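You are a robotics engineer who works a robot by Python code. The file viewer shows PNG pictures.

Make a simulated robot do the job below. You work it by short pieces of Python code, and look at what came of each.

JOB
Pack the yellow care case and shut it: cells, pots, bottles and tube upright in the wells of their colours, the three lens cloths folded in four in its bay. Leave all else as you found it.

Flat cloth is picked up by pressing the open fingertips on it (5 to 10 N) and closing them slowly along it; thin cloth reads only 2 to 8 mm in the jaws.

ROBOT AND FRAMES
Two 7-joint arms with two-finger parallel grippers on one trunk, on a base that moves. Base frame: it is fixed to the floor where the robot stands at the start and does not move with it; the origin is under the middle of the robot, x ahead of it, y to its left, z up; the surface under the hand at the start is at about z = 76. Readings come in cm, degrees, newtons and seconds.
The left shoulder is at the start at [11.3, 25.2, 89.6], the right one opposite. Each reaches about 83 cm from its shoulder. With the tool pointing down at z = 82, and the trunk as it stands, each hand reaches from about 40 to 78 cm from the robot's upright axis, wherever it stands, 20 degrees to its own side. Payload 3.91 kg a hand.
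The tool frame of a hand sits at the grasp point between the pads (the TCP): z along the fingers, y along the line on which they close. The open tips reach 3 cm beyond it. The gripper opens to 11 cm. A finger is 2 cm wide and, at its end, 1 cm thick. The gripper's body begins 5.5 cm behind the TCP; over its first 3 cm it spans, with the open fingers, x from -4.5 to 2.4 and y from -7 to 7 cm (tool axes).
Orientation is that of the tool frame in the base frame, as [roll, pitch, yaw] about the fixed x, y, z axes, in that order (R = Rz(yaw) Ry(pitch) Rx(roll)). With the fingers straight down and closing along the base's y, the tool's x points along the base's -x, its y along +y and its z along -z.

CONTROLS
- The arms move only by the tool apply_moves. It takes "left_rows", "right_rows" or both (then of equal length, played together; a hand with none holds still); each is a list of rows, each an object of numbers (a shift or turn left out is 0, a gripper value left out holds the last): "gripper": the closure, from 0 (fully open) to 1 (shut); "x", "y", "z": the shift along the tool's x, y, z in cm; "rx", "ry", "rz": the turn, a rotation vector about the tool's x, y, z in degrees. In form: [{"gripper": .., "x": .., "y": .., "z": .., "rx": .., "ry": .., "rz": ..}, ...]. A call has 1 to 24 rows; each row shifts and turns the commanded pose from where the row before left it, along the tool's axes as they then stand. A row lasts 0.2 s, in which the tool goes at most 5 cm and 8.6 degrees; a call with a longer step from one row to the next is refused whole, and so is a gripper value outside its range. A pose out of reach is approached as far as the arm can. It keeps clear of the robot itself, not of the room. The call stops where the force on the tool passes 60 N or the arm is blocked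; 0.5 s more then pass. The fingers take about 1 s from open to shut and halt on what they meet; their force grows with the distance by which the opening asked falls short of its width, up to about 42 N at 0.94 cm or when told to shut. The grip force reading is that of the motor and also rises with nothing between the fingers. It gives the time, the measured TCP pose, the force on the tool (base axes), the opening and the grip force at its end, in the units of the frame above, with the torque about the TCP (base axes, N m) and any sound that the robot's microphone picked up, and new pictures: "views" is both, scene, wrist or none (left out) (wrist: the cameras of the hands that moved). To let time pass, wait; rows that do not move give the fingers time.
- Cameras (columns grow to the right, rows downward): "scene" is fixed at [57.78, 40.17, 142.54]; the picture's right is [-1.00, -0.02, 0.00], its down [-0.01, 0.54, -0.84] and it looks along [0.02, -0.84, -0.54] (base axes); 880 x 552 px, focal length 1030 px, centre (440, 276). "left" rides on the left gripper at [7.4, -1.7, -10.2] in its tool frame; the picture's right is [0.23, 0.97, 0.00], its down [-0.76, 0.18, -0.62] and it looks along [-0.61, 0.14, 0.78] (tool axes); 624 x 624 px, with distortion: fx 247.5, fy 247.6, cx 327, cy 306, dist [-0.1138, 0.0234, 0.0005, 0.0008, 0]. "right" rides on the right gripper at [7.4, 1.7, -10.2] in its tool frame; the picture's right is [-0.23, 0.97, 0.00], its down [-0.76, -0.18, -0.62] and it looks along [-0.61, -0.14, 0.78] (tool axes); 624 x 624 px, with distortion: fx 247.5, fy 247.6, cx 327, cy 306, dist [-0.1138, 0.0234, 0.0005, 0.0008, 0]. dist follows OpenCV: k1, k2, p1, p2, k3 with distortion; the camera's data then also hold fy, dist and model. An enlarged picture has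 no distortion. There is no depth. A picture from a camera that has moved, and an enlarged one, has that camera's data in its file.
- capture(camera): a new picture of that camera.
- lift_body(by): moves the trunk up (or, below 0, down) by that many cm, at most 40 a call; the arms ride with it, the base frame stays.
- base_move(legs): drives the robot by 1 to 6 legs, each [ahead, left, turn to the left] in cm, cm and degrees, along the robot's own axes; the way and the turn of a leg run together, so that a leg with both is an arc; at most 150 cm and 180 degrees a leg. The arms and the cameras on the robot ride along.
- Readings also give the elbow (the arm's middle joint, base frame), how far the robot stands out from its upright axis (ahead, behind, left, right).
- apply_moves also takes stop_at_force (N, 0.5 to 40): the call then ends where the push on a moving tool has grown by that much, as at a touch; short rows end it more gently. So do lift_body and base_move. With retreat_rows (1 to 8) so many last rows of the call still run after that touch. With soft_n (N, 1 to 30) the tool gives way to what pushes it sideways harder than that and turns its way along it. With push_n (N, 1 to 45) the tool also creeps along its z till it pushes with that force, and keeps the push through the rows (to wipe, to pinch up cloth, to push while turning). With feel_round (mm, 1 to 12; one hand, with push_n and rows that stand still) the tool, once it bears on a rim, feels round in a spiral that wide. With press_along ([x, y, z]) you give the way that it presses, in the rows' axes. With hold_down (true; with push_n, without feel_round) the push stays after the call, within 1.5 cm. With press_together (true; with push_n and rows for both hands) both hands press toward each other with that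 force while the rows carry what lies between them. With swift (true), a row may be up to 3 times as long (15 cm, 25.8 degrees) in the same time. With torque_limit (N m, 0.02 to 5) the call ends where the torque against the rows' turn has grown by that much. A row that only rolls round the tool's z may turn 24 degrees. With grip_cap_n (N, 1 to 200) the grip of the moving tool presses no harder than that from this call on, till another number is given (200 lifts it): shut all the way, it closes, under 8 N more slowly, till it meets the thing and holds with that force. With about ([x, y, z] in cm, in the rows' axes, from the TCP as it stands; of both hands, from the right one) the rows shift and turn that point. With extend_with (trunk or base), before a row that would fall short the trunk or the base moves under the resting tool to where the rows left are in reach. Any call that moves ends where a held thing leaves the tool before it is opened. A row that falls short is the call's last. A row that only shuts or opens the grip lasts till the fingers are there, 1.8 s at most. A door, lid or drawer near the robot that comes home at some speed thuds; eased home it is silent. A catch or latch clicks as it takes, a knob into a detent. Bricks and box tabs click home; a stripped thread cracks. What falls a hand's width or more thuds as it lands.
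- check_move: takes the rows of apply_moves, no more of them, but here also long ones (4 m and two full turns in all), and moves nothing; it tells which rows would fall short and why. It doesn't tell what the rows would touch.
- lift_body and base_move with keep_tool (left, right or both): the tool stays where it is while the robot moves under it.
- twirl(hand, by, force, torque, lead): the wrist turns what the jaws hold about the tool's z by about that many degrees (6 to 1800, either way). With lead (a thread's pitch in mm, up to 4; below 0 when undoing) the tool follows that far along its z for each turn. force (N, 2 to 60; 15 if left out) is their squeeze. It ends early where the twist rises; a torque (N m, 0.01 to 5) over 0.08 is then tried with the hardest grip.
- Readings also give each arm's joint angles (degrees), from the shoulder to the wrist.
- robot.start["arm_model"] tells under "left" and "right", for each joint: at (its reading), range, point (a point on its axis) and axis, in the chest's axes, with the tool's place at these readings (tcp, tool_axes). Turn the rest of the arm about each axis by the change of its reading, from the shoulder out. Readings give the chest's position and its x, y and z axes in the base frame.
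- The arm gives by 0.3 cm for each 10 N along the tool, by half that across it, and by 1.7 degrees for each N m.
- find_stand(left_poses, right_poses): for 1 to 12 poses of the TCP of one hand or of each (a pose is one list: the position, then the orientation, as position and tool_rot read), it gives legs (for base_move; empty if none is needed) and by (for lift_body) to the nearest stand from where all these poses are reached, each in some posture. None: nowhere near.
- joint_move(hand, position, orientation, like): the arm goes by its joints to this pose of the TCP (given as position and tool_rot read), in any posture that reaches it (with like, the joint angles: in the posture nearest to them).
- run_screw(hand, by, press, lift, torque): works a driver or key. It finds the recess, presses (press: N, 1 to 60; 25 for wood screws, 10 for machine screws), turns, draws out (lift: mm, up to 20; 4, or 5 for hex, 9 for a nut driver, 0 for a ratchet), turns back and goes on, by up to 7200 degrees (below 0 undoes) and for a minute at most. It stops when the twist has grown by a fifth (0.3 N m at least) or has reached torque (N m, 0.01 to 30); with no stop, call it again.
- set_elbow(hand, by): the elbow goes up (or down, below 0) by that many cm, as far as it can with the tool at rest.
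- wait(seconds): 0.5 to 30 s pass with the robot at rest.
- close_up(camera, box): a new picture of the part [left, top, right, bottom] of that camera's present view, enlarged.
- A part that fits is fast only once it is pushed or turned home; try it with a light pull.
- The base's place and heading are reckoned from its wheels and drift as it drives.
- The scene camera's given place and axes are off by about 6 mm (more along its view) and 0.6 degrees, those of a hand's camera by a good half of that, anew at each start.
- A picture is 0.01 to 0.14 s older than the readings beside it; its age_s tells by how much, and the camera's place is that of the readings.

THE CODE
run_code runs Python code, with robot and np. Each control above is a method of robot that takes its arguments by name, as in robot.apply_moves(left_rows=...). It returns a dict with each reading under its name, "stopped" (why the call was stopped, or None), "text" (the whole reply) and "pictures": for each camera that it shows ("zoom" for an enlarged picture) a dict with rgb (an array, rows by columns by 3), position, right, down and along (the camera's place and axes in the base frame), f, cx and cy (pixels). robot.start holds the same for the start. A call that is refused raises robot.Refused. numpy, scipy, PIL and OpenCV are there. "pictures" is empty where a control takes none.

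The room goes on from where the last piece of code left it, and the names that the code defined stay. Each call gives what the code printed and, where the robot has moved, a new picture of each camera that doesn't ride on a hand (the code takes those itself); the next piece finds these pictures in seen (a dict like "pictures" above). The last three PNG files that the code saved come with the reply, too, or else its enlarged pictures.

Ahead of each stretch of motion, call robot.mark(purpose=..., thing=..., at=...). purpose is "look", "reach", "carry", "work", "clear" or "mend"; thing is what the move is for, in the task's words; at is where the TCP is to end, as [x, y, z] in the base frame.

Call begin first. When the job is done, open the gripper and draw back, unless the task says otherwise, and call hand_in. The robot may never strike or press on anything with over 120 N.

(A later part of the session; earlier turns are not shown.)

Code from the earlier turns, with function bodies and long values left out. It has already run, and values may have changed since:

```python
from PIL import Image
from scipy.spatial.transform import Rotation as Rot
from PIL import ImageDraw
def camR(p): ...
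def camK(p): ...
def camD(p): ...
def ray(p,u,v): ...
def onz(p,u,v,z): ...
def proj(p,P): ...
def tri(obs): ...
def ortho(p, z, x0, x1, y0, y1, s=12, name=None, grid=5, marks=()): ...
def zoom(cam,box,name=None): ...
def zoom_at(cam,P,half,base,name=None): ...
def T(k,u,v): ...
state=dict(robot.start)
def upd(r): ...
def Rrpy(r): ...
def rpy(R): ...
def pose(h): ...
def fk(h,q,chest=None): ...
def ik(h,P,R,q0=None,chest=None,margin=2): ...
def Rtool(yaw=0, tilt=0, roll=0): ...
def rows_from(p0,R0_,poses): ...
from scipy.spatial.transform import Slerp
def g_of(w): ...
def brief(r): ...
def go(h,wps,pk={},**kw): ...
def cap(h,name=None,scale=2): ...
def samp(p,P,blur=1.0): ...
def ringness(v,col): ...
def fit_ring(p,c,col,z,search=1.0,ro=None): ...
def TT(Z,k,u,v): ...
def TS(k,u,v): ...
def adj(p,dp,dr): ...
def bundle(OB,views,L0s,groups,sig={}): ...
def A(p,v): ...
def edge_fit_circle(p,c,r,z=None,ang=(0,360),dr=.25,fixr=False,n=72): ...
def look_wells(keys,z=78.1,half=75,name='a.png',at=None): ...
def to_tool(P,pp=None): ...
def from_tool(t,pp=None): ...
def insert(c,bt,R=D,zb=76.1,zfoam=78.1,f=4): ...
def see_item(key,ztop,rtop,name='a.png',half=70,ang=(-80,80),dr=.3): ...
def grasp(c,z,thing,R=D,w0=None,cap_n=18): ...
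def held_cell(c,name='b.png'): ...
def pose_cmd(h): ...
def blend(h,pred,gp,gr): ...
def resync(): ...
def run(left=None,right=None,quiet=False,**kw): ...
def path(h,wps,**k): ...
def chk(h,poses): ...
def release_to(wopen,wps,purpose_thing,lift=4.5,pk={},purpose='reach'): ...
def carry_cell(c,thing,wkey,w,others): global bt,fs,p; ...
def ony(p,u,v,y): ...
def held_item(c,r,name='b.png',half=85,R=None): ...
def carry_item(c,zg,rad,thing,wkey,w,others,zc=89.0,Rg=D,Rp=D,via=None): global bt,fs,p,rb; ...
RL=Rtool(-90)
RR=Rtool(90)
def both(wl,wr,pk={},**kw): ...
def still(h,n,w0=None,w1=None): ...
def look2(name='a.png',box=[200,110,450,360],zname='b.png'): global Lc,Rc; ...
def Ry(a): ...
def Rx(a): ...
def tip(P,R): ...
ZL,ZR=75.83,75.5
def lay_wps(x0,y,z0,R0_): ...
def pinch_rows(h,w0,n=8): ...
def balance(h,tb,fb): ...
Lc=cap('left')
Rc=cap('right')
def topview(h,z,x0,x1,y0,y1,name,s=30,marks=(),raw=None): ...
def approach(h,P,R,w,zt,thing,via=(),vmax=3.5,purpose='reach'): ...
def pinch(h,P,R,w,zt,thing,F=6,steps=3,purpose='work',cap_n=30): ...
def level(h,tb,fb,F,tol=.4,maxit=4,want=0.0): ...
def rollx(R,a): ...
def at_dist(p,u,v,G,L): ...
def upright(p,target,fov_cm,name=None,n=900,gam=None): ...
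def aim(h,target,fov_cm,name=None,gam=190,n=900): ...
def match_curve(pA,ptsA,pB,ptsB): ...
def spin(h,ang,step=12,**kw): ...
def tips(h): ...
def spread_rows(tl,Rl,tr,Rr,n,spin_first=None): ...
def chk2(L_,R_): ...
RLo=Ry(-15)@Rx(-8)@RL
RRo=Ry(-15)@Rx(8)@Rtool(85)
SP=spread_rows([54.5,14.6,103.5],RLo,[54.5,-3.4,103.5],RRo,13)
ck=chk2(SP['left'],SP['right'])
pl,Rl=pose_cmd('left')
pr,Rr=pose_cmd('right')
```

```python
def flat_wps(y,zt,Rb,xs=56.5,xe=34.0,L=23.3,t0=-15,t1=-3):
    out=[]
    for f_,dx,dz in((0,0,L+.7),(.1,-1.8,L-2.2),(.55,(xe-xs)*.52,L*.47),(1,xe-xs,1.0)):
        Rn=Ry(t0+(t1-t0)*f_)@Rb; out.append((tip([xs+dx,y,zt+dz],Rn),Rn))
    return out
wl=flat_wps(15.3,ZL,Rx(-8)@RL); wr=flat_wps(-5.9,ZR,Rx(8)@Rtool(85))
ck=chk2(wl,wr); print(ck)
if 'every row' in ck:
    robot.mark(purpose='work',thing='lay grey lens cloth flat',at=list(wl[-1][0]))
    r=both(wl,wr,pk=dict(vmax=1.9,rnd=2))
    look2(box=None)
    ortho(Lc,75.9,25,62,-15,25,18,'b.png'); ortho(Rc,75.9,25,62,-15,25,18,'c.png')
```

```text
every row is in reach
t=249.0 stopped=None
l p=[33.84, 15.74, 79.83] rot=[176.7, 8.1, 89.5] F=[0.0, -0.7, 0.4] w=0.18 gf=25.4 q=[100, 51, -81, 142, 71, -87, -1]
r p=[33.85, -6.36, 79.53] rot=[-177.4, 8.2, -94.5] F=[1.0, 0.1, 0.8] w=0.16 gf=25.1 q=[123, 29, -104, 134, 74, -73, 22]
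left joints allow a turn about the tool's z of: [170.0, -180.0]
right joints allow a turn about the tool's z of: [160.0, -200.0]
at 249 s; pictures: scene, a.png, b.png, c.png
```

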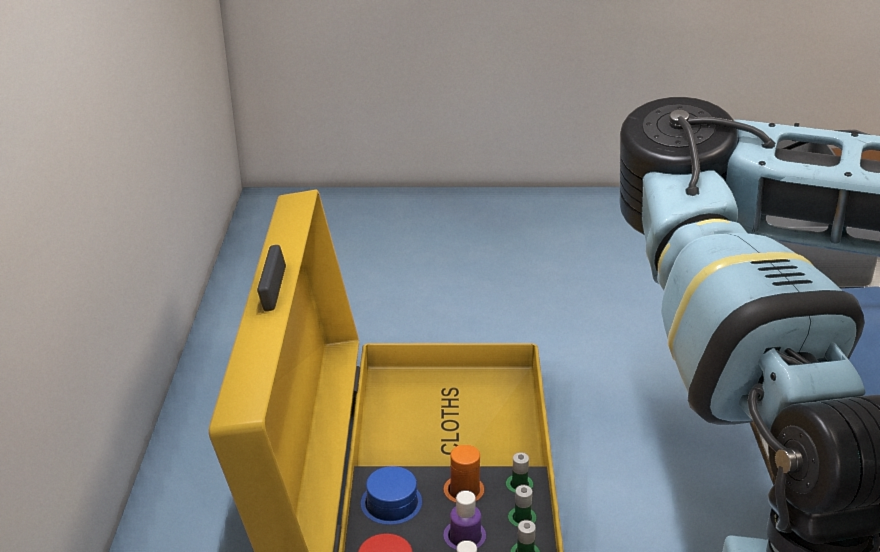

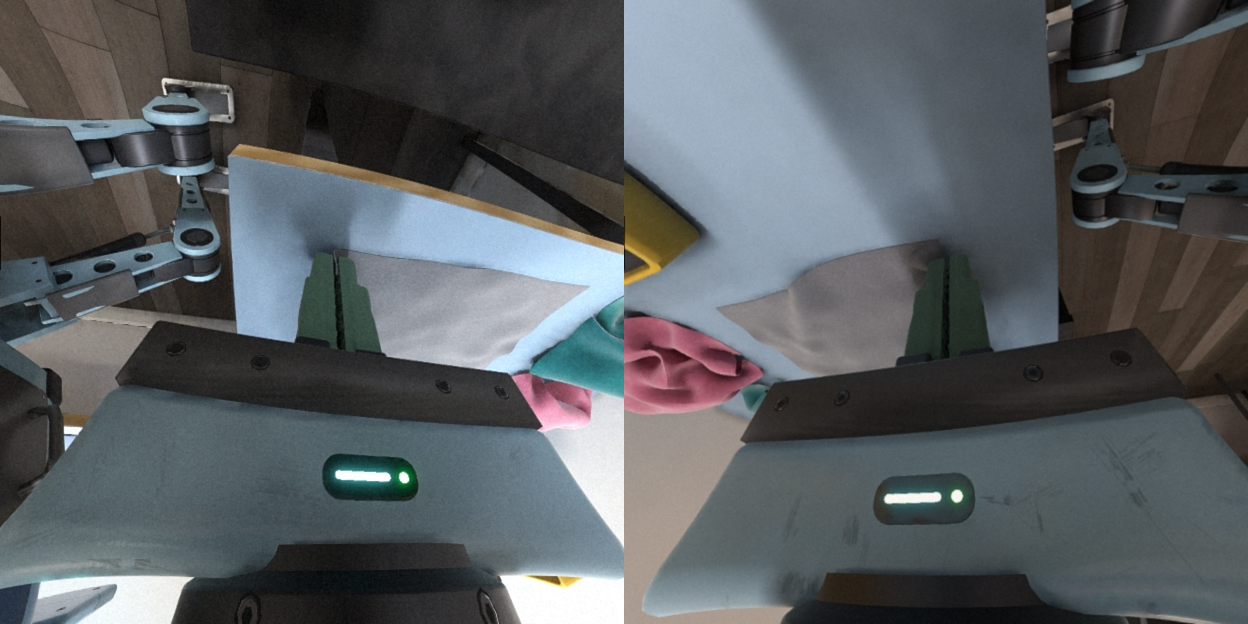

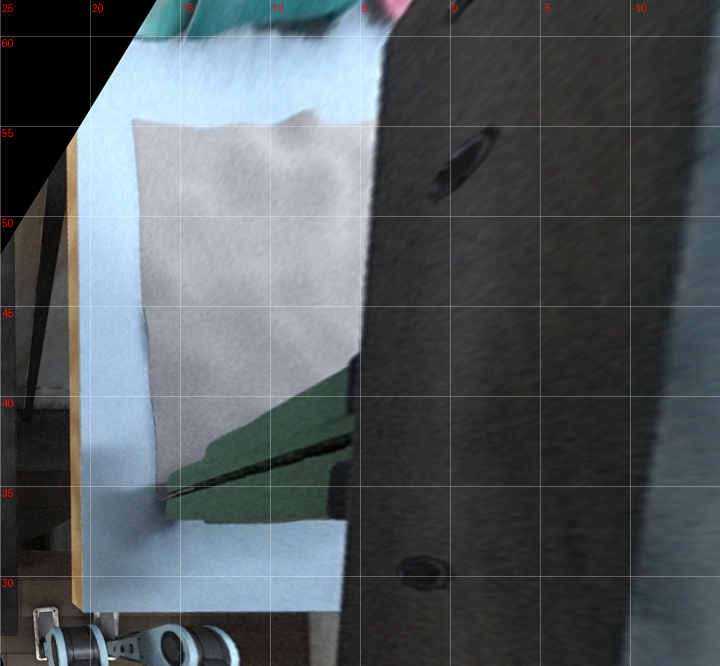

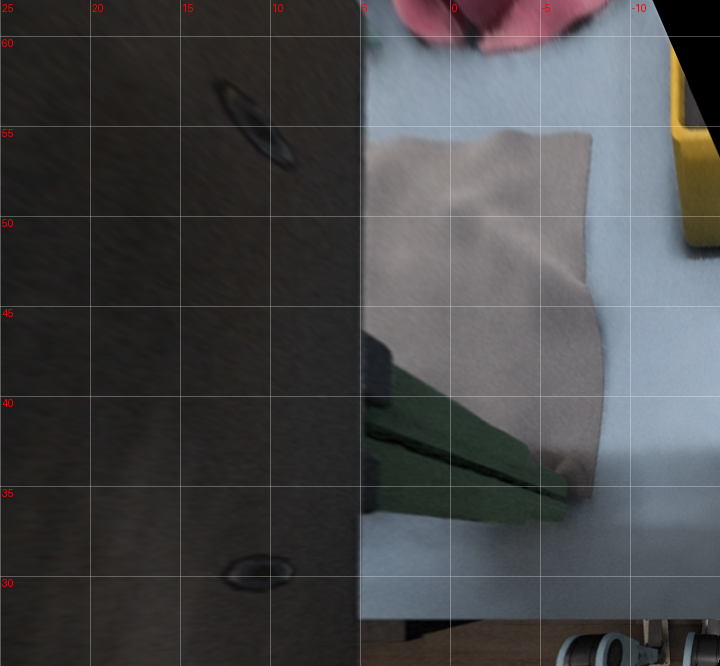

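```python
def brush_rows(h,dx=-1.0,tilt=12,w=3.5):
    t0=tips(h); _,R=pose_cmd(h); out=[]
    for sx,dz,f_,ww in((.4,.1,.1,1.2),(1.2,.3,.3,2.6),(2.2,.45,.55,w),(3.3,.6,.8,w),(4.0,1.2,1,w),(4.0,3.0,1,w)):
        Rn=Ry(-dx*tilt*f_)@R; out.append((tip(t0+[dx*sx,0,dz],Rn),Rn,g_of(ww)))
    return out
bl,br=brush_rows('left'),brush_rows('right'); print(chk2(bl,br))
robot.mark(purpose='clear',thing='grey lens cloth',at=list(bl[-1][0]))
run(left=bl,right=br,quiet=True)
robot.mark(purpose='reach',thing='grey lens cloth',at=[42.8,14.8,86])
r=both([([38,15.2,86],RL,4.6),([42.8,14.8,86],RL,4.6)],[([38,-6.3,86],RR,4.6),([42.3,-6.3,86],RR,4.6)])
look2(box=None)
def pair_view(z=75.9,x0=25,x1=62,y0=-15,y1=25,ysplit=4,name='b.png',s=24,marks=None):
    a=ortho(Lc,z,x0,x1,y0,y1,s); b=ortho(Rc,z,x0,x1,y0,y1,s); k=int((y1-ysplit)*s); im=np.hstack([a[:,:k],b[:,k:]])
    I=Image.fromarray((255*np.clip(im/200,0,1)**.8).astype(np.uint8)); d=ImageDraw.Draw(I,'RGBA'); W,H=I.size
    for x in np.arange(np.ceil(x0/5)*5,x1+.01,5): d.line([(0,(x1-x)*s),(W,(x1-x)*s)],fill=(255,255,255,70)); d.text((2,(x1-x)*s+1),'%g'%x,fill=(255,0,0,255))
    for y in np.arange(np.ceil(y0/5)*5,y1+.01,5): d.line([((y1-y)*s,0),((y1-y)*s,H)],fill=(255,255,255,70)); d.text(((y1-y)*s+2,2),'%g'%y,fill=(255,0,0,255))
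    for m in marks or [tips('left'),tips('right')]:
        u=(y1-m[1])*s; v=(x1-m[0])*s; d.line([(u-6,v),(u+6,v)],fill=(255,0,0,255)); d.line([(u,v-6),(u,v+6)],fill=(255,0,0,255))
    I.save(name)
pair_view()
```

```text
every row is in reach
t=252.3 stopped=None
l p=[42.88, 14.85, 85.99] rot=[-179.7, -0.1, 89.9] F=[-0.3, -0.9, 0.2] w=4.59 gf=0.0 q=[112, 40, -77, 122, 86, -99, -10]
r p=[42.36, -6.35, 85.98] rot=[179.7, 0.0, -89.8] F=[0.6, -0.5, 0.2] w=4.6 gf=0.1 q=[130, 25, -98, 115, 94, -83, -1]
left joints allow a turn about the tool's z of: [160.0, -180.0]
right joints allow a turn about the tool's z of: [170.0, -170.0]
at 252 s; pictures: scene, a.png, b.png
```

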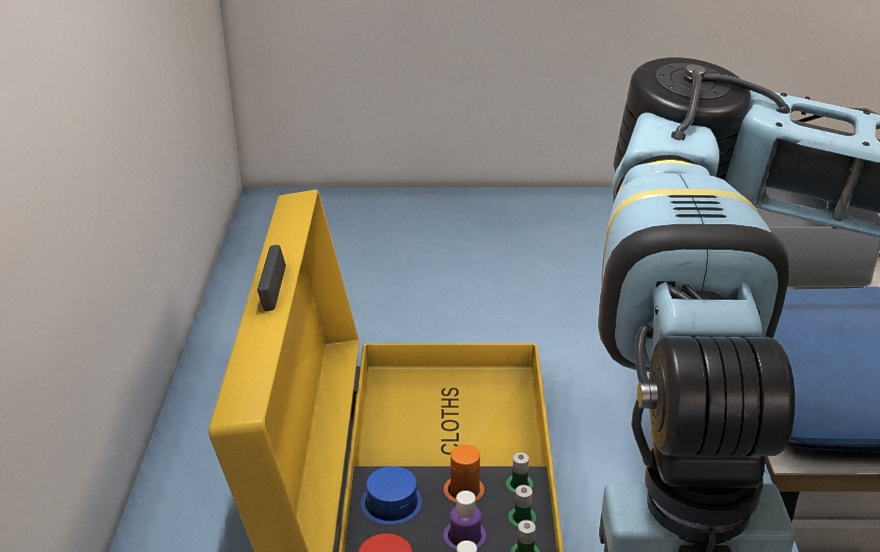

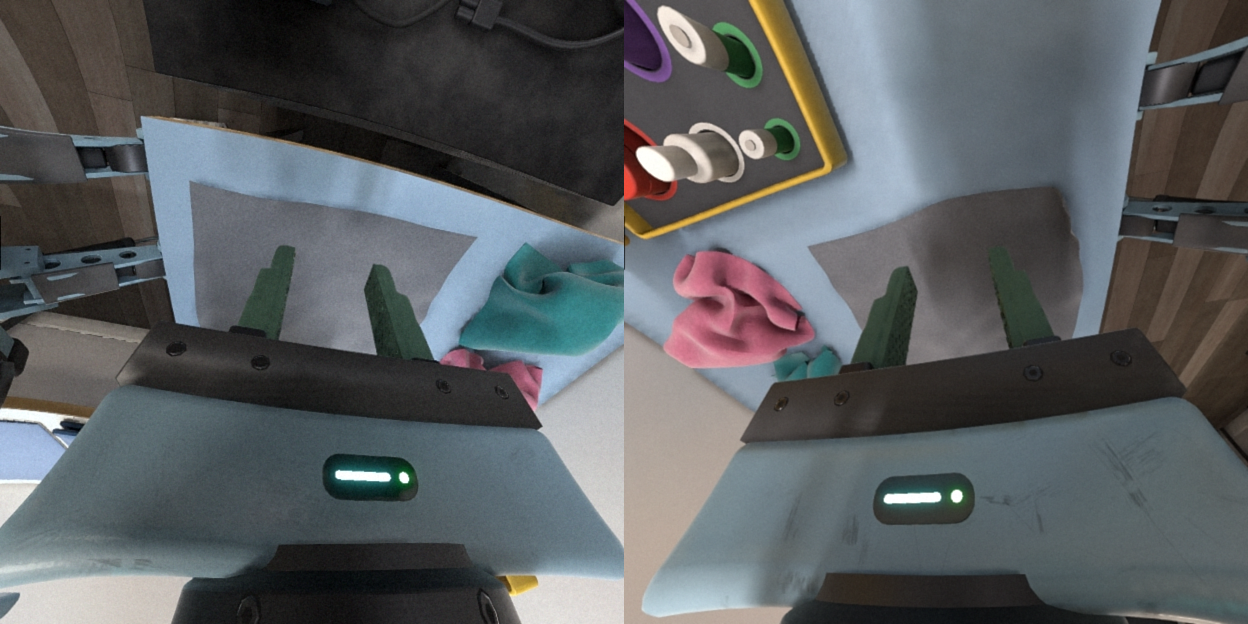

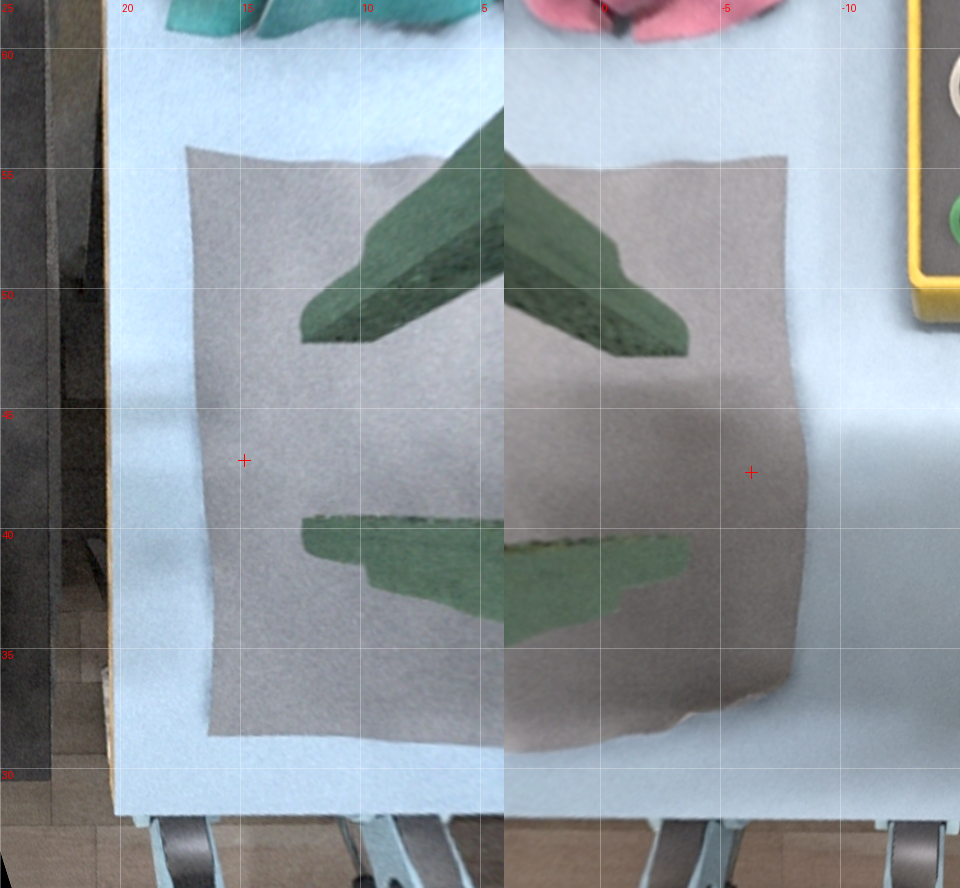

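```python
def press2(T_,w,thing,F=7,tol=.4,purpose='work',h0=.45,maxit=4):
    """T_: {hand:(tip xyz at contact,R)}; goes down, presses, levels the fingertips"""
    hs=list(T_); robot.mark(purpose=purpose,thing=thing,at=list(tip(*T_[hs[0]])))
    wps={h:[(tip(np.array(T_[h][0])+[0,0,h0],T_[h][1]),T_[h][1],w)] for h in hs}
    n=max(len(path(h,wps[h],vmax=2.5)) for h in hs)
    run(**{h:path(h,wps[h],vmax=2.5,n=n) for h in hs},quiet=True)
    base={h:(np.array(state[h+'_ft_torque']),np.array(state[h+'_contact_force'])) for h in hs}
    run(**{h:still(h,3) for h in hs},push_n=F,quiet=True)
    for it in range(maxit+1):
        rows={}; ok=True
        for h in hs:
            print(h,end=' '); N,diff,d=balance2(h,*base[h]); e=diff/max(N,1); p0,R=pose_cmd(h); a=0
            if abs(e)>tol:
                ok=False; a=-np.sign(e)*(np.degrees(.05/(200*d)) if abs(diff)>.85*N else 0)-np.clip(e*N*d*1.7*1.6,-1,1); print('  roll',round(a,2))
            Rn=rollx(R,a); rows[h]=[(tip(p0+3*R[:,2],Rn),Rn,None)]*3
        if ok or it==maxit: break
        run(**rows,push_n=F,quiet=True)
    return ok,base
balance2=balance
def close2(hs,w,F=7,steps=3,cap_n=30):
    return run(**{h:still(h,steps,w,0) for h in hs},push_n=F,grip_cap_n=cap_n)
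ok,base=press2({'left':([43.4,14.7,ZL],RL),'right':([42.93,-6.6,ZR],rollx(RR,-.3))},4.6,'pinch grey lens cloth')
if ok:
    close2(['left','right'],4.6)
    look2(box=[200,140,440,380]); 
```

```text
left N 7.9 N(+y finger) -0.7 N(-y finger) 8.6 tau [0.24 0.01 0.02]
  roll 1.21
right N 8.0 N(+y finger) 9.9 N(-y finger) -1.9 tau [-0.29  0.04 -0.04]
  roll -1.4
left N 3.7 N(+y finger) 4.5 N(-y finger) -0.8 tau [-0.14  0.01 -0.01]
  roll -0.92
right N 8.1 N(+y finger) 0.7 N(-y finger) 7.4 tau [ 0.14 -0.    0.02]
  roll 0.49
left N 6.6 N(+y finger) 2.2 N(-y finger) 4.4 tau [ 0.06  0.03 -0.  ]
right N 5.1 N(+y finger) 0.1 N(-y finger) 4.9 tau [0.1  0.02 0.01]
  roll 0.88
left N 6.7 N(+y finger) 2.0 N(-y finger) 4.7 tau [ 0.07  0.04 -0.  ]
right N 6.8 N(+y finger) 6.4 N(-y finger) 0.4 tau [-0.15 -0.01 -0.03]
  roll -0.97
left N 6.6 N(+y finger) 1.6 N(-y finger) 5.0 tau [0.08 0.03 0.01]
  roll 0.25
right N 7.1 N(+y finger) 1.5 N(-y finger) 5.5 tau [ 0.09 -0.    0.02]
  roll 0.29
at 258 s; pictures: scene
```

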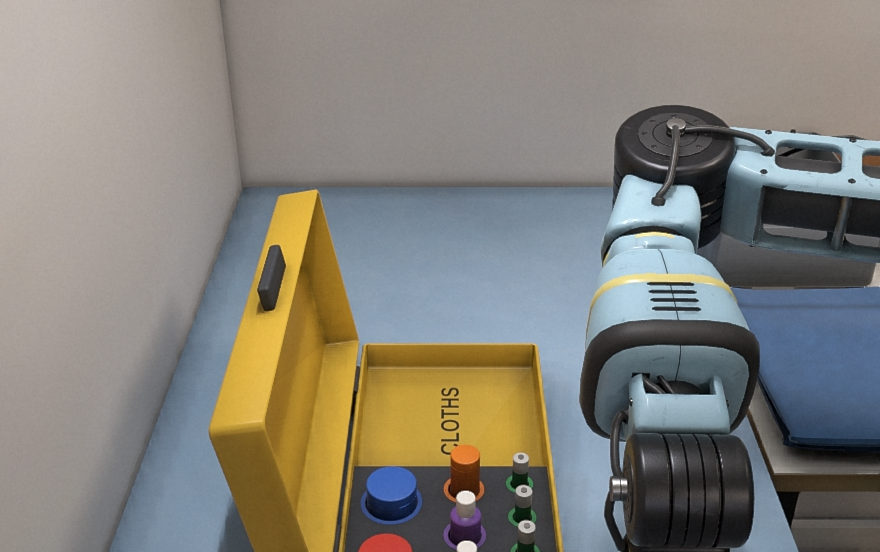

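```python
def press2(T_,w,thing,F=7,tol=.62,purpose='work',h0=.45,maxit=3):
    hs=list(T_); robot.mark(purpose=purpose,thing=thing,at=list(tip(*T_[hs[0]])))
    wps={h:[(tip(np.array(T_[h][0])+[0,0,h0],T_[h][1]),T_[h][1],w)] for h in hs}
    n=max(len(path(h,wps[h],vmax=2.5)) for h in hs)
    run(**{h:path(h,wps[h],vmax=2.5,n=n) for h in hs},quiet=True)
    base={h:(np.array(state[h+'_ft_torque']),np.array(state[h+'_contact_force'])) for h in hs}
    run(**{h:still(h,3) for h in hs},push_n=F,quiet=True)
    last={h:0 for h in hs}
    for it in range(maxit+1):
        rows={}; ok=True
        for h in hs:
            print(h,end=' '); N,diff,d=balance(h,*base[h]); e=diff/max(N,1); p0,R=pose_cmd(h)
            a=-np.clip(diff,-N,N)*d*3.6
            if abs(e)>.85 and last[h]*a>0: a*=2
            last[h]=a if abs(e)>.85 else 0; TRIM[h]=a
            if abs(e)>tol: ok=False
            Rn=rollx(R,a); rows[h]=[(tip(p0+3*R[:,2],Rn),Rn,None)]*3
        if ok or it==maxit: break
        print('  roll',{h:round(TRIM[h],2) for h in hs}); run(**rows,push_n=F,quiet=True)
    return ok,base
def close2(hs,w,F=7,steps=3,cap_n=30,w1=0):
    rows={}
    for h in hs:
        p0,R=pose_cmd(h); Rn=rollx(R,TRIM.get(h,0)); TRIM[h]=0; Pn=tip(p0+3*R[:,2],Rn)
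        rows[h]=[(Pn,Rn,None)]+[(Pn,Rn,g_of(w+(w1-w)*(i+1)/steps)) for i in range(steps)]
    return run(**rows,push_n=F,grip_cap_n=cap_n)
TRIM={'left':.25,'right':.3}
close2(['left','right'],4.6)
look2(box=[200,140,440,380]); 
```

```text
t=261.0 stopped=None
l p=[43.38, 14.71, 78.83] rot=[-179.8, 0.0, 90.1] F=[-0.4, -0.2, 7.4] w=0.21 gf=26.1 q=[106, 40, -83, 119, 76, -93, -12]
r p=[43.01, -6.57, 78.49] rot=[179.2, 0.1, -90.1] F=[0.6, -0.9, 7.5] w=0.21 gf=25.0 q=[123, 25, -104, 112, 86, -78, -2]
left joints allow a turn about the tool's z of: [160.0, -190.0]
right joints allow a turn about the tool's z of: [170.0, -170.0]
at 261 s; pictures: scene, a.png, b.png
```

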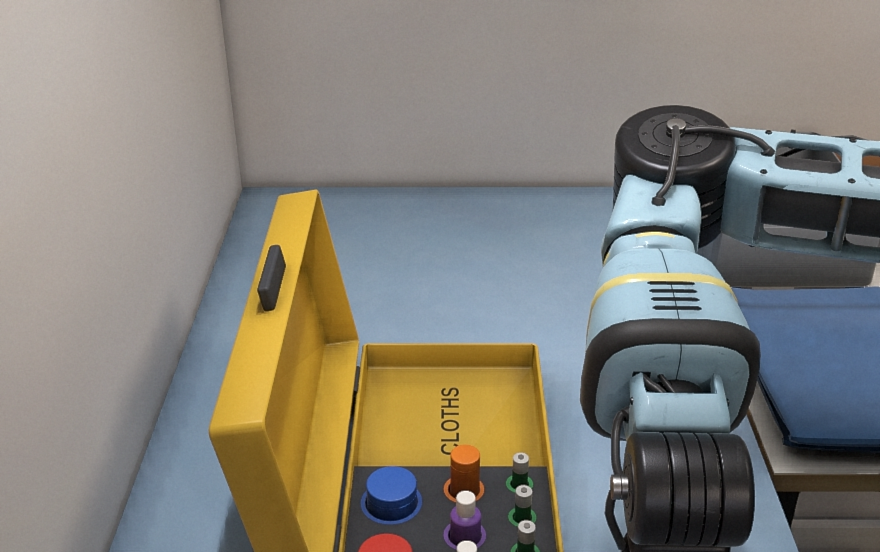

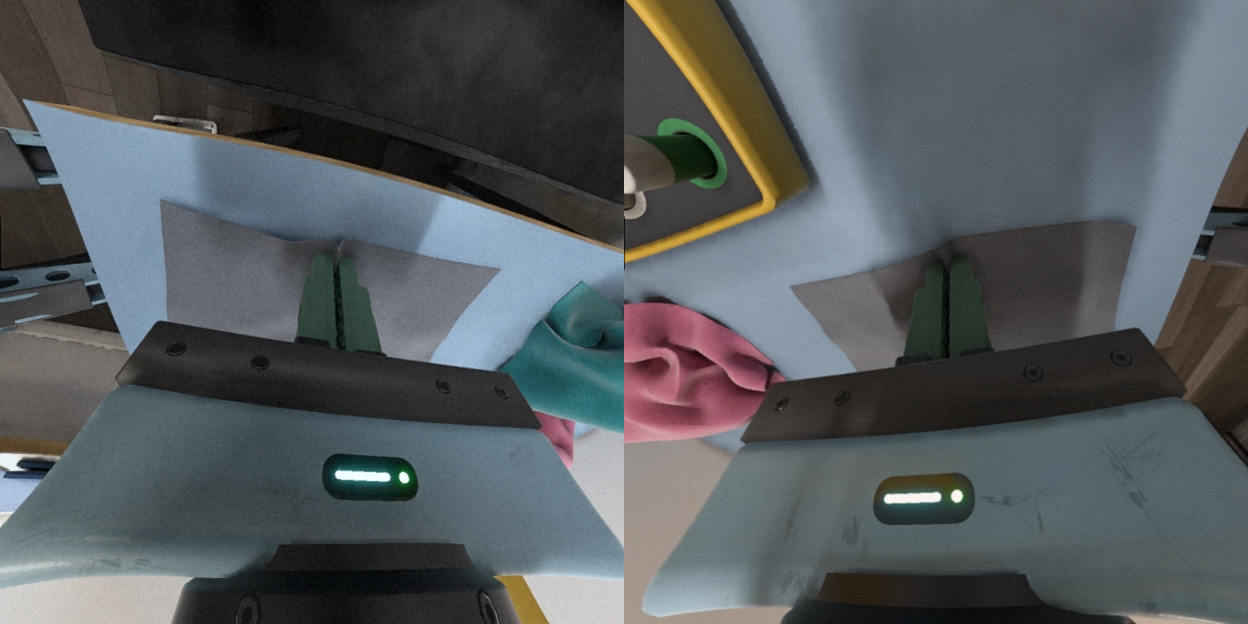

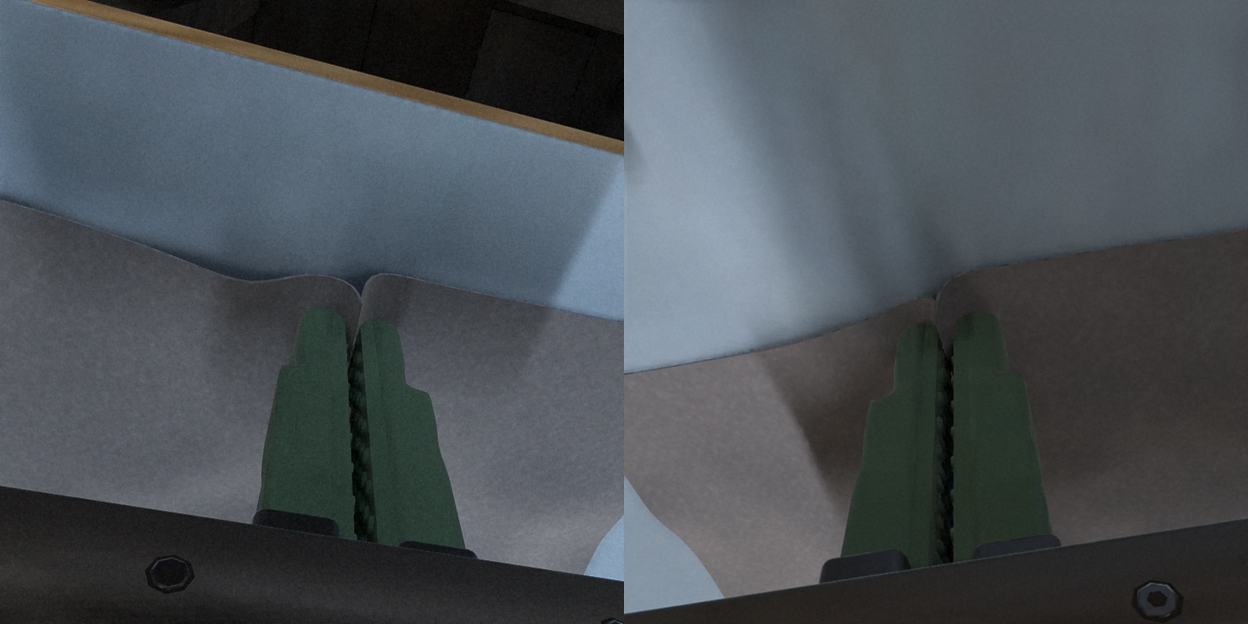

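```python
print(onz(Lc,160,199,75.85),onz(Lc,502,268,75.85),onz(Rc,790-624,286,75.85))
def Rz(a): return Rot.from_euler('z',a,degrees=True).as_matrix()
def pair(c,z,phi,dist,aL=0,aR=0,beta=0,dzr=ZR-ZL):
    """fingertip midpoint c, left tip height z, heading phi (0: left hand at +y), lean apart aL,aR, beta>0: wrists lean forward"""
    e=Rz(phi)@np.array([0,1.,0]); c=np.array([c[0],c[1],z])
    Rl=Rz(phi)@Ry(beta)@Rx(-aL)@RL; Rr=Rz(phi)@Ry(beta)@Rx(aR)@RR
    return (tip(c+e*dist/2,Rl),Rl),(tip(c-e*dist/2+[0,0,dzr],Rr),Rr)
def pair_rows(keys,n=None,vmax=2.0,wmax=7.0,rnd=.35):
    """keys: parameter vectors [cx,cy,z,phi,dist,aL,aR,beta]; first is the present one"""
    K=np.array(keys,float)
    seg=[max(np.linalg.norm(K[i+1,:3]-K[i,:3])/vmax,np.radians(abs(K[i+1,3]-K[i,3]))*K[i,4]/2/vmax,np.linalg.norm(K[i+1,[3,5,7]]-K[i,[3,5,7]])/wmax,.01) for i in range(len(K)-1)]
    S=np.r_[0,np.cumsum(seg)]
    lin=lambda s: np.array([np.interp(s,S,K[:,k]) for k in range(K.shape[1])])
    def at(s):
        for i in range(1,len(S)-1):
            d=min(1.2,seg[i-1]*rnd,seg[i]*rnd)
            if abs(s-S[i])<d:
                t=(s-S[i]+d)/(2*d); return (1-t)**2*lin(S[i]-d)+2*t*(1-t)*K[i]+t*t*lin(S[i]+d)
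        return lin(s)
    n=n or int(np.ceil(S[-1]+1.5)); w=np.ones(n); w[0]=.5; w[-1]=.3; w[-2]=.7
    Lr,Rr_=[],[]
    for s in np.cumsum(w)/w.sum()*S[-1]:
        k=at(min(s,S[-1])); a,b=pair(k[:2],*k[2:]); Lr.append(a+(None,)); Rr_.append(b+(None,))
    return Lr,Rr_
def pair_now():
    tl,tr=tips('left'),tips('right'); d=tl-tr; c=(tl+tr)/2
    return [c[0],c[1],tl[2],float(np.degrees(np.arctan2(-d[0],d[1]))),float(np.hypot(d[0],d[1]))]
k0=pair_now(); print(k0); dist=k0[4]-.05
def fold1_keys(k0,c=(44.5,3.0),phi=-60,dist=None,b_end=20):
    f=(Rz(phi)@np.array([1.,0,0]))[:2]; c=np.array(c); o=c-6.6*f
    return [k0+[0,0,0],[k0[0],k0[1],ZL+12.6,k0[3],dist,0,0,0],[*o,ZL+12.4,phi,dist,0,0,0],[*(o+1.6*f),ZL+10,phi,dist,0,0,3],[*(o+7*f),ZL+5,phi,dist,0,0,b_end*.65],[*(o+12.3*f),ZL+1.0,phi,dist,0,0,b_end]]
K1=fold1_keys(k0,dist=dist)
ks=[pair(k[:2],*k[2:]) for k in K1[1:]]
print(chk2([a for a,b in ks],[b for a,b in ks]))
k2=pair((44.5,3),ZL,30,7.9,15,15); k3=pair((44.5,3),ZL+13,30,7.9,15,15)
print(chk2([ks[0][0],k3[0],k2[0]],[ks[0][1],k3[1],k2[1]]))
def chest_turned(a):
    cp,cA=np.array(state['chest position']),np.array(state['chest axes']).T; return Rz(a)@cp,Rz(a)@cA
for a in(-25,-30,-35):
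    for nm,k in(('start',pair((63.5,-38.5),89,0,7.9,15,15,-15)),('end',pair((52.5,-38.5),77.8,0,7.9,15,15,-25)),('startB',pair((52.5,-38.5),89,0,7.9,15,15,0))):
        ql,el=ik('left',*k[0],q0=[110,10,-80,60,90,-80,0],chest=chest_turned(a)); qr,er=ik('right',*k[1],q0=[110,40,-80,90,90,-80,-30],chest=chest_turned(a))
        print(a,nm,np.round(ql),round(el,1),np.round(fk('left',ql,chest_turned(a))[2][3]),np.round(qr),round(er,1),np.round(fk('right',qr,chest_turned(a))[2][3]))
```

```text
[33.58665154 16.9624429  75.85      ] [54.04324677 17.48298104 75.85      ] [53.2934473 -8.0994645 75.85     ]
[np.float64(43.16141587284293), np.float64(4.070056757348328), np.float64(75.8301037522506), -1.0432429265531868, 21.289282372737254]
every row is in reach
every row is in reach
-25 start [126.  -9. -85.  33.  80. -75. -24.] 0.0 [ 43.  -2. 107.] [ 125.   -1.  -70.   11.   88.  -83. -106.] 0.9 [ 28. -37. 107.]
-25 end [116.  -2. -95.  72.  57. -74.  12.] 0.0 [ 46.   2. 101.] [106.  38. -78.  81.  85. -62. -79.] 0.0 [ 13. -54.  98.]
-25 startB [124.  -4. -80.  54.  87. -84.  -8.] 0.0 [ 45.   1. 106.] [122.  20. -77.  51.  96. -98. -83.] 0.0 [ 22. -48. 105.]
-30 start [126.   3. -85.  49.  78. -77. -16.] 0.0 [ 48.   0. 107.] [ 124.   -6.  -67.   11.   86.  -80. -106.] 2.5 [ 26. -37. 107.]
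-30 end [115.   5. -94.  79.  55. -76.  16.] 0.0 [ 48.   1. 100.] [107.  29. -78.  74.  86. -63. -83.] 0.0 [ 13. -52.  97.]
-30 startB [123.   5. -80.  64.  86. -84.  -2.] 0.0 [ 48.   1. 106.] [124.   8. -77.  36.  95. -99. -90.] 0.0 [ 22. -44. 106.]
-35 start [123.  13. -81.  60.  73. -81. -10.] 0.0 [ 51.   1. 106.] [ 124.  -11.  -60.   11.   78.  -77. -106.] 4.2 [ 23. -36. 107.]
-35 end [115.  13. -92.  86.  54. -79.  19.] 0.0 [ 50.   1. 100.] [108.  20. -78.  66.  87. -64. -87.] 0.0 [ 13. -50.  97.]
-35 startB [121.  14. -78.  72.  84. -86.   3.] 0.0 [ 51.   1. 105.] [ 126.   -9.  -71.   11.   87.  -99. -103.] 0.5 [ 23. -37. 108.]
at 261 s; pictures: scene
```

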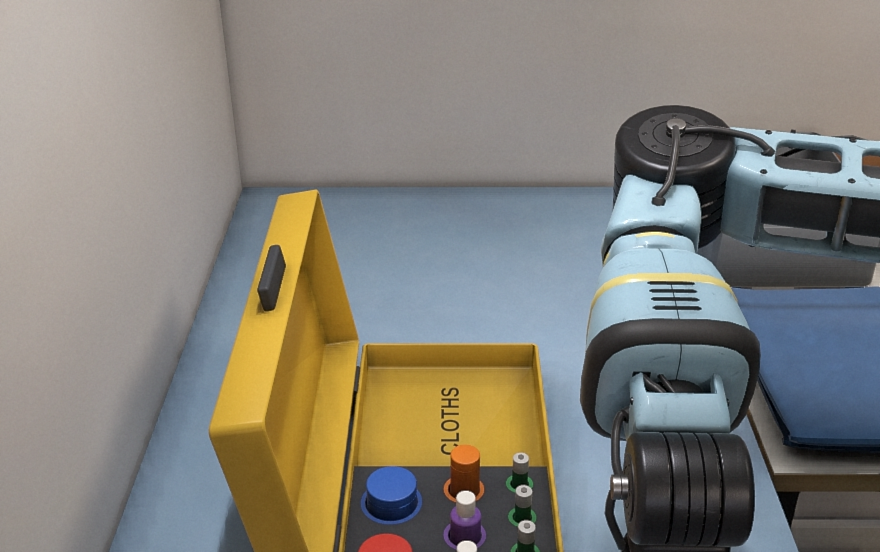

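```python
Lr,Rr_=pair_rows(K1[:3],vmax=2.2)
robot.mark(purpose='work',thing='fold grey lens cloth in half',at=list(ks[-1][0][0]))
r=run(left=Lr,right=Rr_)
look2(box=[170,90,490,410]);
```

```text
t=264.6 stopped=None
l p=[50.46, 14.04, 90.97] rot=[179.9, 0.1, 30.1] F=[-1.1, -0.9, 0.1] w=0.2 gf=26.0 q=[120, 34, -77, 104, 90, -101, -80]
r p=[31.93, 3.38, 90.66] rot=[179.8, 0.0, -149.9] F=[1.2, -0.5, 0.2] w=0.21 gf=25.9 q=[140, 7, -94, 119, 103, -80, 81]
left joints allow a turn about the tool's z of: [90.0, -250.0]
right joints allow a turn about the tool's z of: [100.0, -250.0]
at 265 s; pictures: scene, a.png, b.png
```

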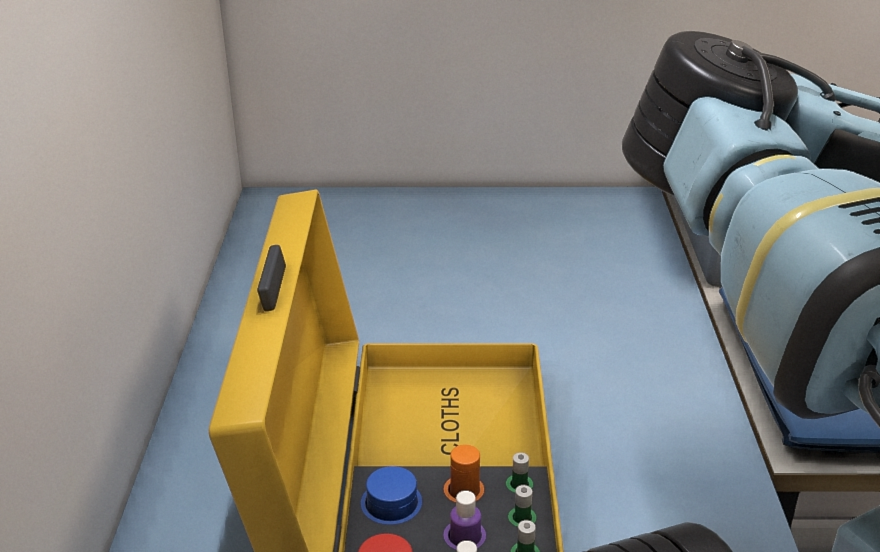

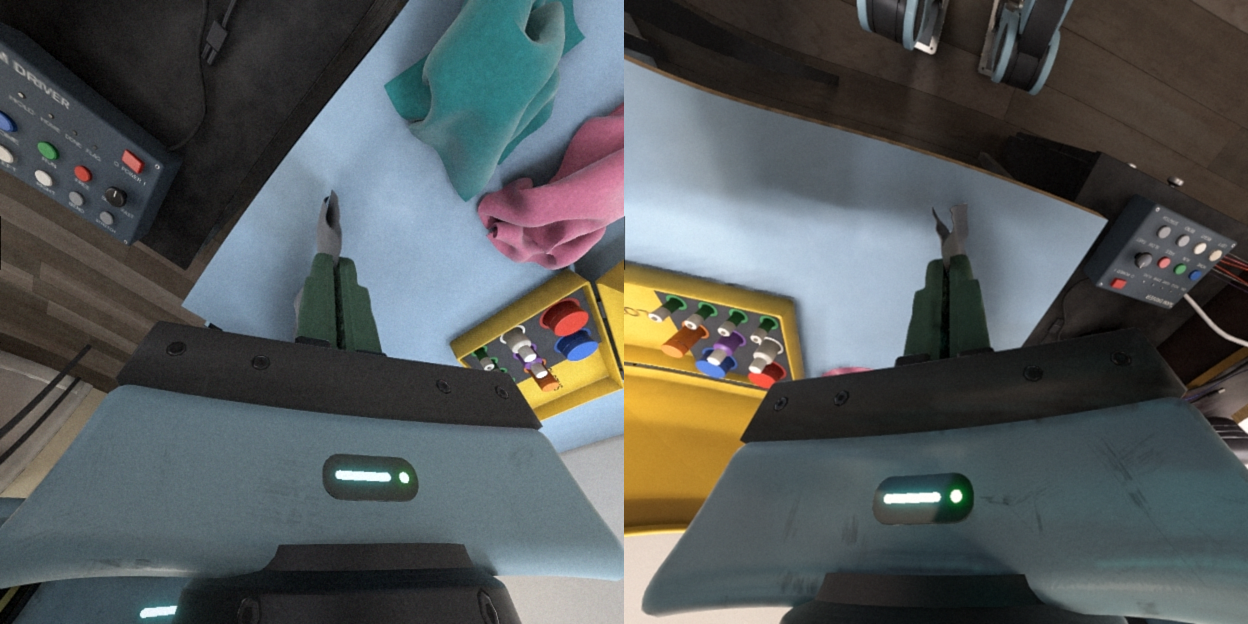

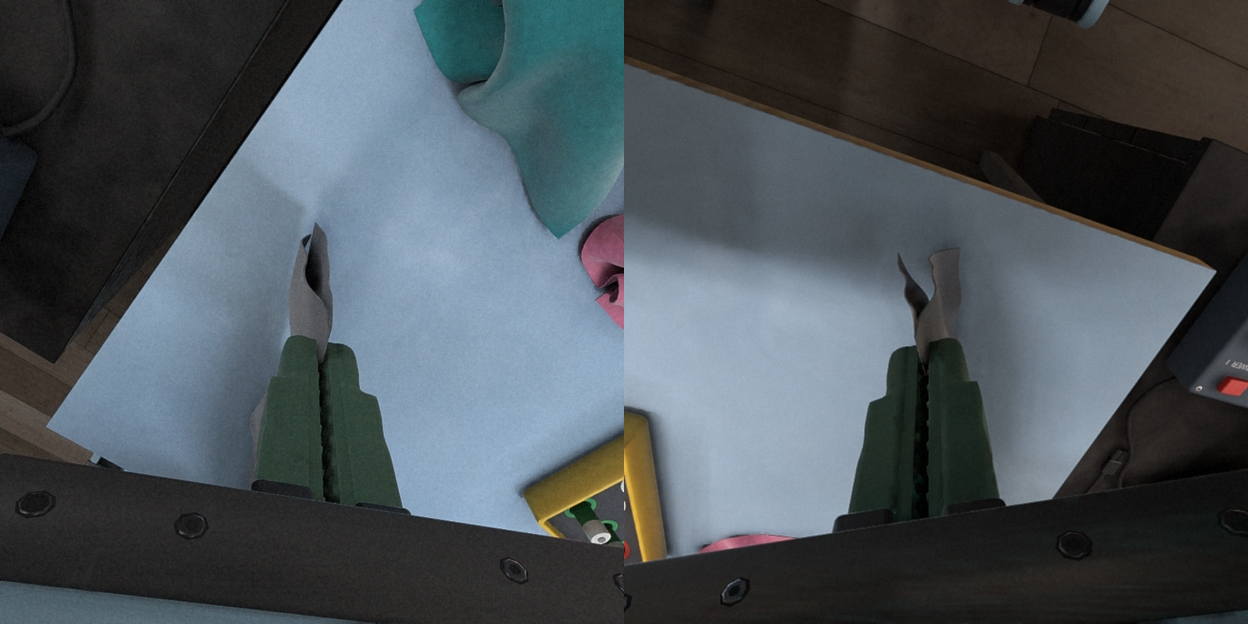

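```python
z_=zoom('right',[295,185,365,255],'c.png')
Lr,Rr_=pair_rows(K1[2:],vmax=1.6)
r=run(left=Lr,right=Rr_)
look2(box=[150,90,490,430]);
```

```text
t=268.0 stopped=None
l p=[57.09, 2.54, 79.41] rot=[-160.2, -0.2, 30.3] F=[-1.2, -0.3, 0.0] w=0.2 gf=25.2 q=[115, -3, -91, 53, 83, -104, -94]
r p=[38.63, -8.18, 79.13] rot=[160.0, -0.1, -150.0] F=[0.6, 0.0, 0.0] w=0.21 gf=25.9 q=[122, 38, -103, 121, 95, -63, 50]
left joints allow a turn about the tool's z of: [70.0, -270.0]
right joints allow a turn about the tool's z of: [120.0, -220.0]
at 268 s; pictures: scene, c.png, a.png, b.png
```

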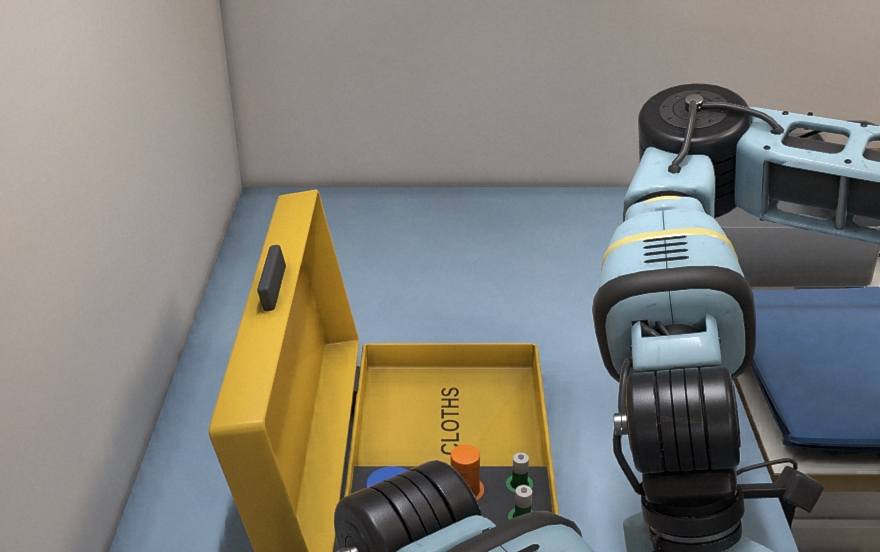

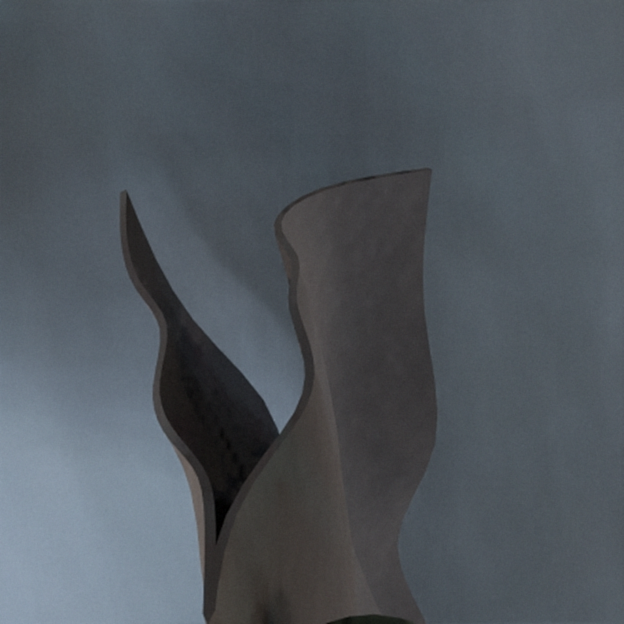

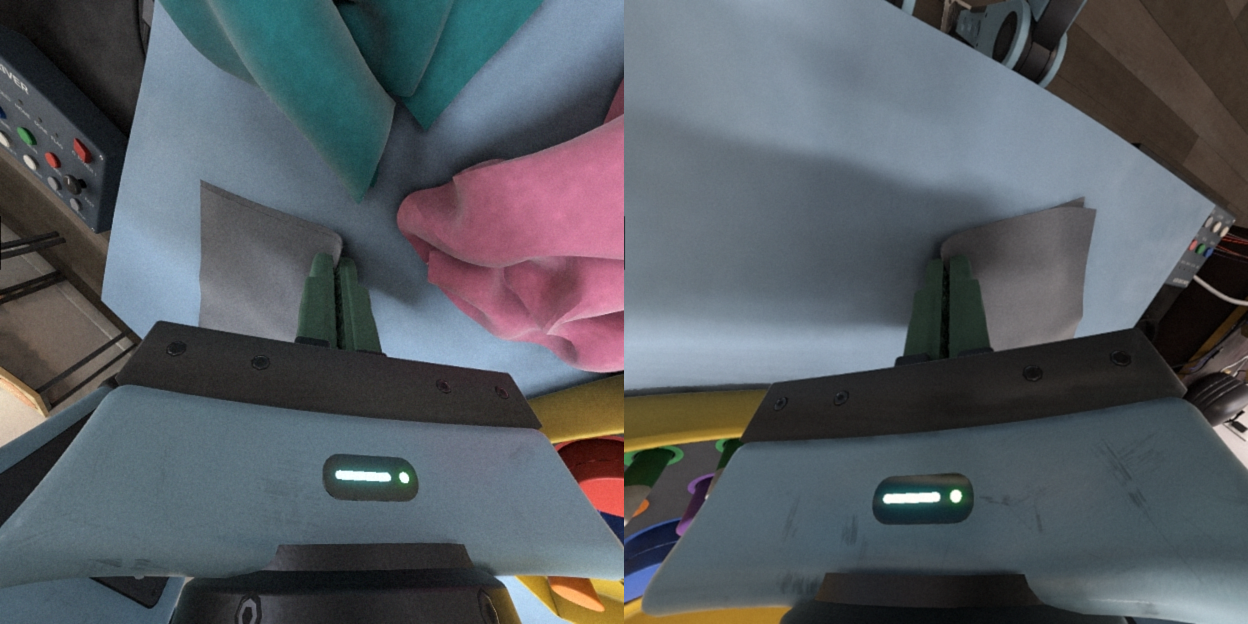

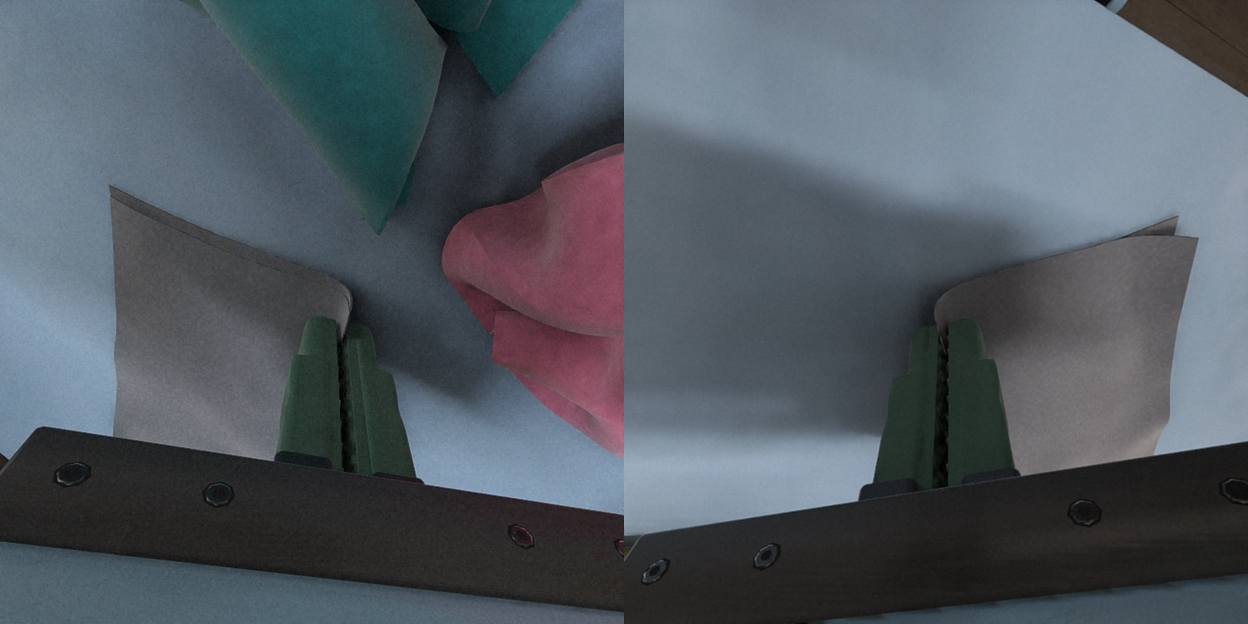

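```python
def release_pair(phi,w=3.5):
    f=Rz(phi)@np.array([1.,0,0]); rows={}
    for h in('left','right'):
        p0,R=pose_cmd(h); rows[h]=[(p0+f*a+[0,0,b],R,g_of(c_)) for a,b,c_ in((.3,.3,1.5),(.7,.8,3.0),(1.0,1.3,w),(1.2,2.2,w))]
    return rows
def with_open(rows,w): return [(a,b,g_of(w)) for a,b,_ in rows]
rel=release_pair(-60)
f=(Rz(-60)@np.array([1.,0,0]))[:2]; kE=K1[-1]; cS=np.array(kE[:2])-4.65*f; print(cS)
K=[[*(np.array(kE[:2])+1.2*f),kE[2]+2.2,-60,kE[4],0,0,20],[*(np.array(kE[:2])),ZL+7.5,-50,kE[4],0,0,12],[*cS,ZL+8,30,12,15,15,0],[*cS,ZL+5.5,30,9,15,15,0]]
Lr,Rr_=pair_rows(K,vmax=3,wmax=7.5)
ck=chk2(rel['left']+Lr,rel['right']+Rr_); print(len(Lr),ck)
assert 'every row' in ck
robot.mark(purpose='clear',thing='grey lens cloth',at=list(rel['left'][-1][0]))
run(**rel,quiet=True)
robot.mark(purpose='reach',thing='grey lens cloth',at=list(Lr[-1][0]))
r=run(left=with_open(Lr,4.6),right=with_open(Rr_,4.6))
look2(box=None)
ortho(Lc,75.95,27,62,-14,21,22,'b.png',marks=[tips('left'),tips('right')]); ortho(Rc,75.95,27,62,-14,21,22,'c.png',marks=[tips('left'),tips('right')]);
```

```text
[45.025       2.09067333]
16 every row is in reach
t=273.1 stopped=None
l p=[42.43, 6.69, 84.13] rot=[179.9, 14.6, 119.8] F=[-0.3, -1.1, 0.2] w=4.6 gf=0.0 q=[111, 34, -82, 124, 76, -84, 29]
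r p=[47.63, -2.5, 83.86] rot=[179.9, 15.0, -60.0] F=[0.1, 0.0, 0.0] w=4.63 gf=0.1 q=[123, 23, -95, 99, 100, -75, -46]
left joints allow a turn about the tool's z of: [200.0, -150.0]
right joints allow a turn about the tool's z of: [250.0, -120.0]
at 273 s; pictures: scene, a.png, b.png, c.png
```

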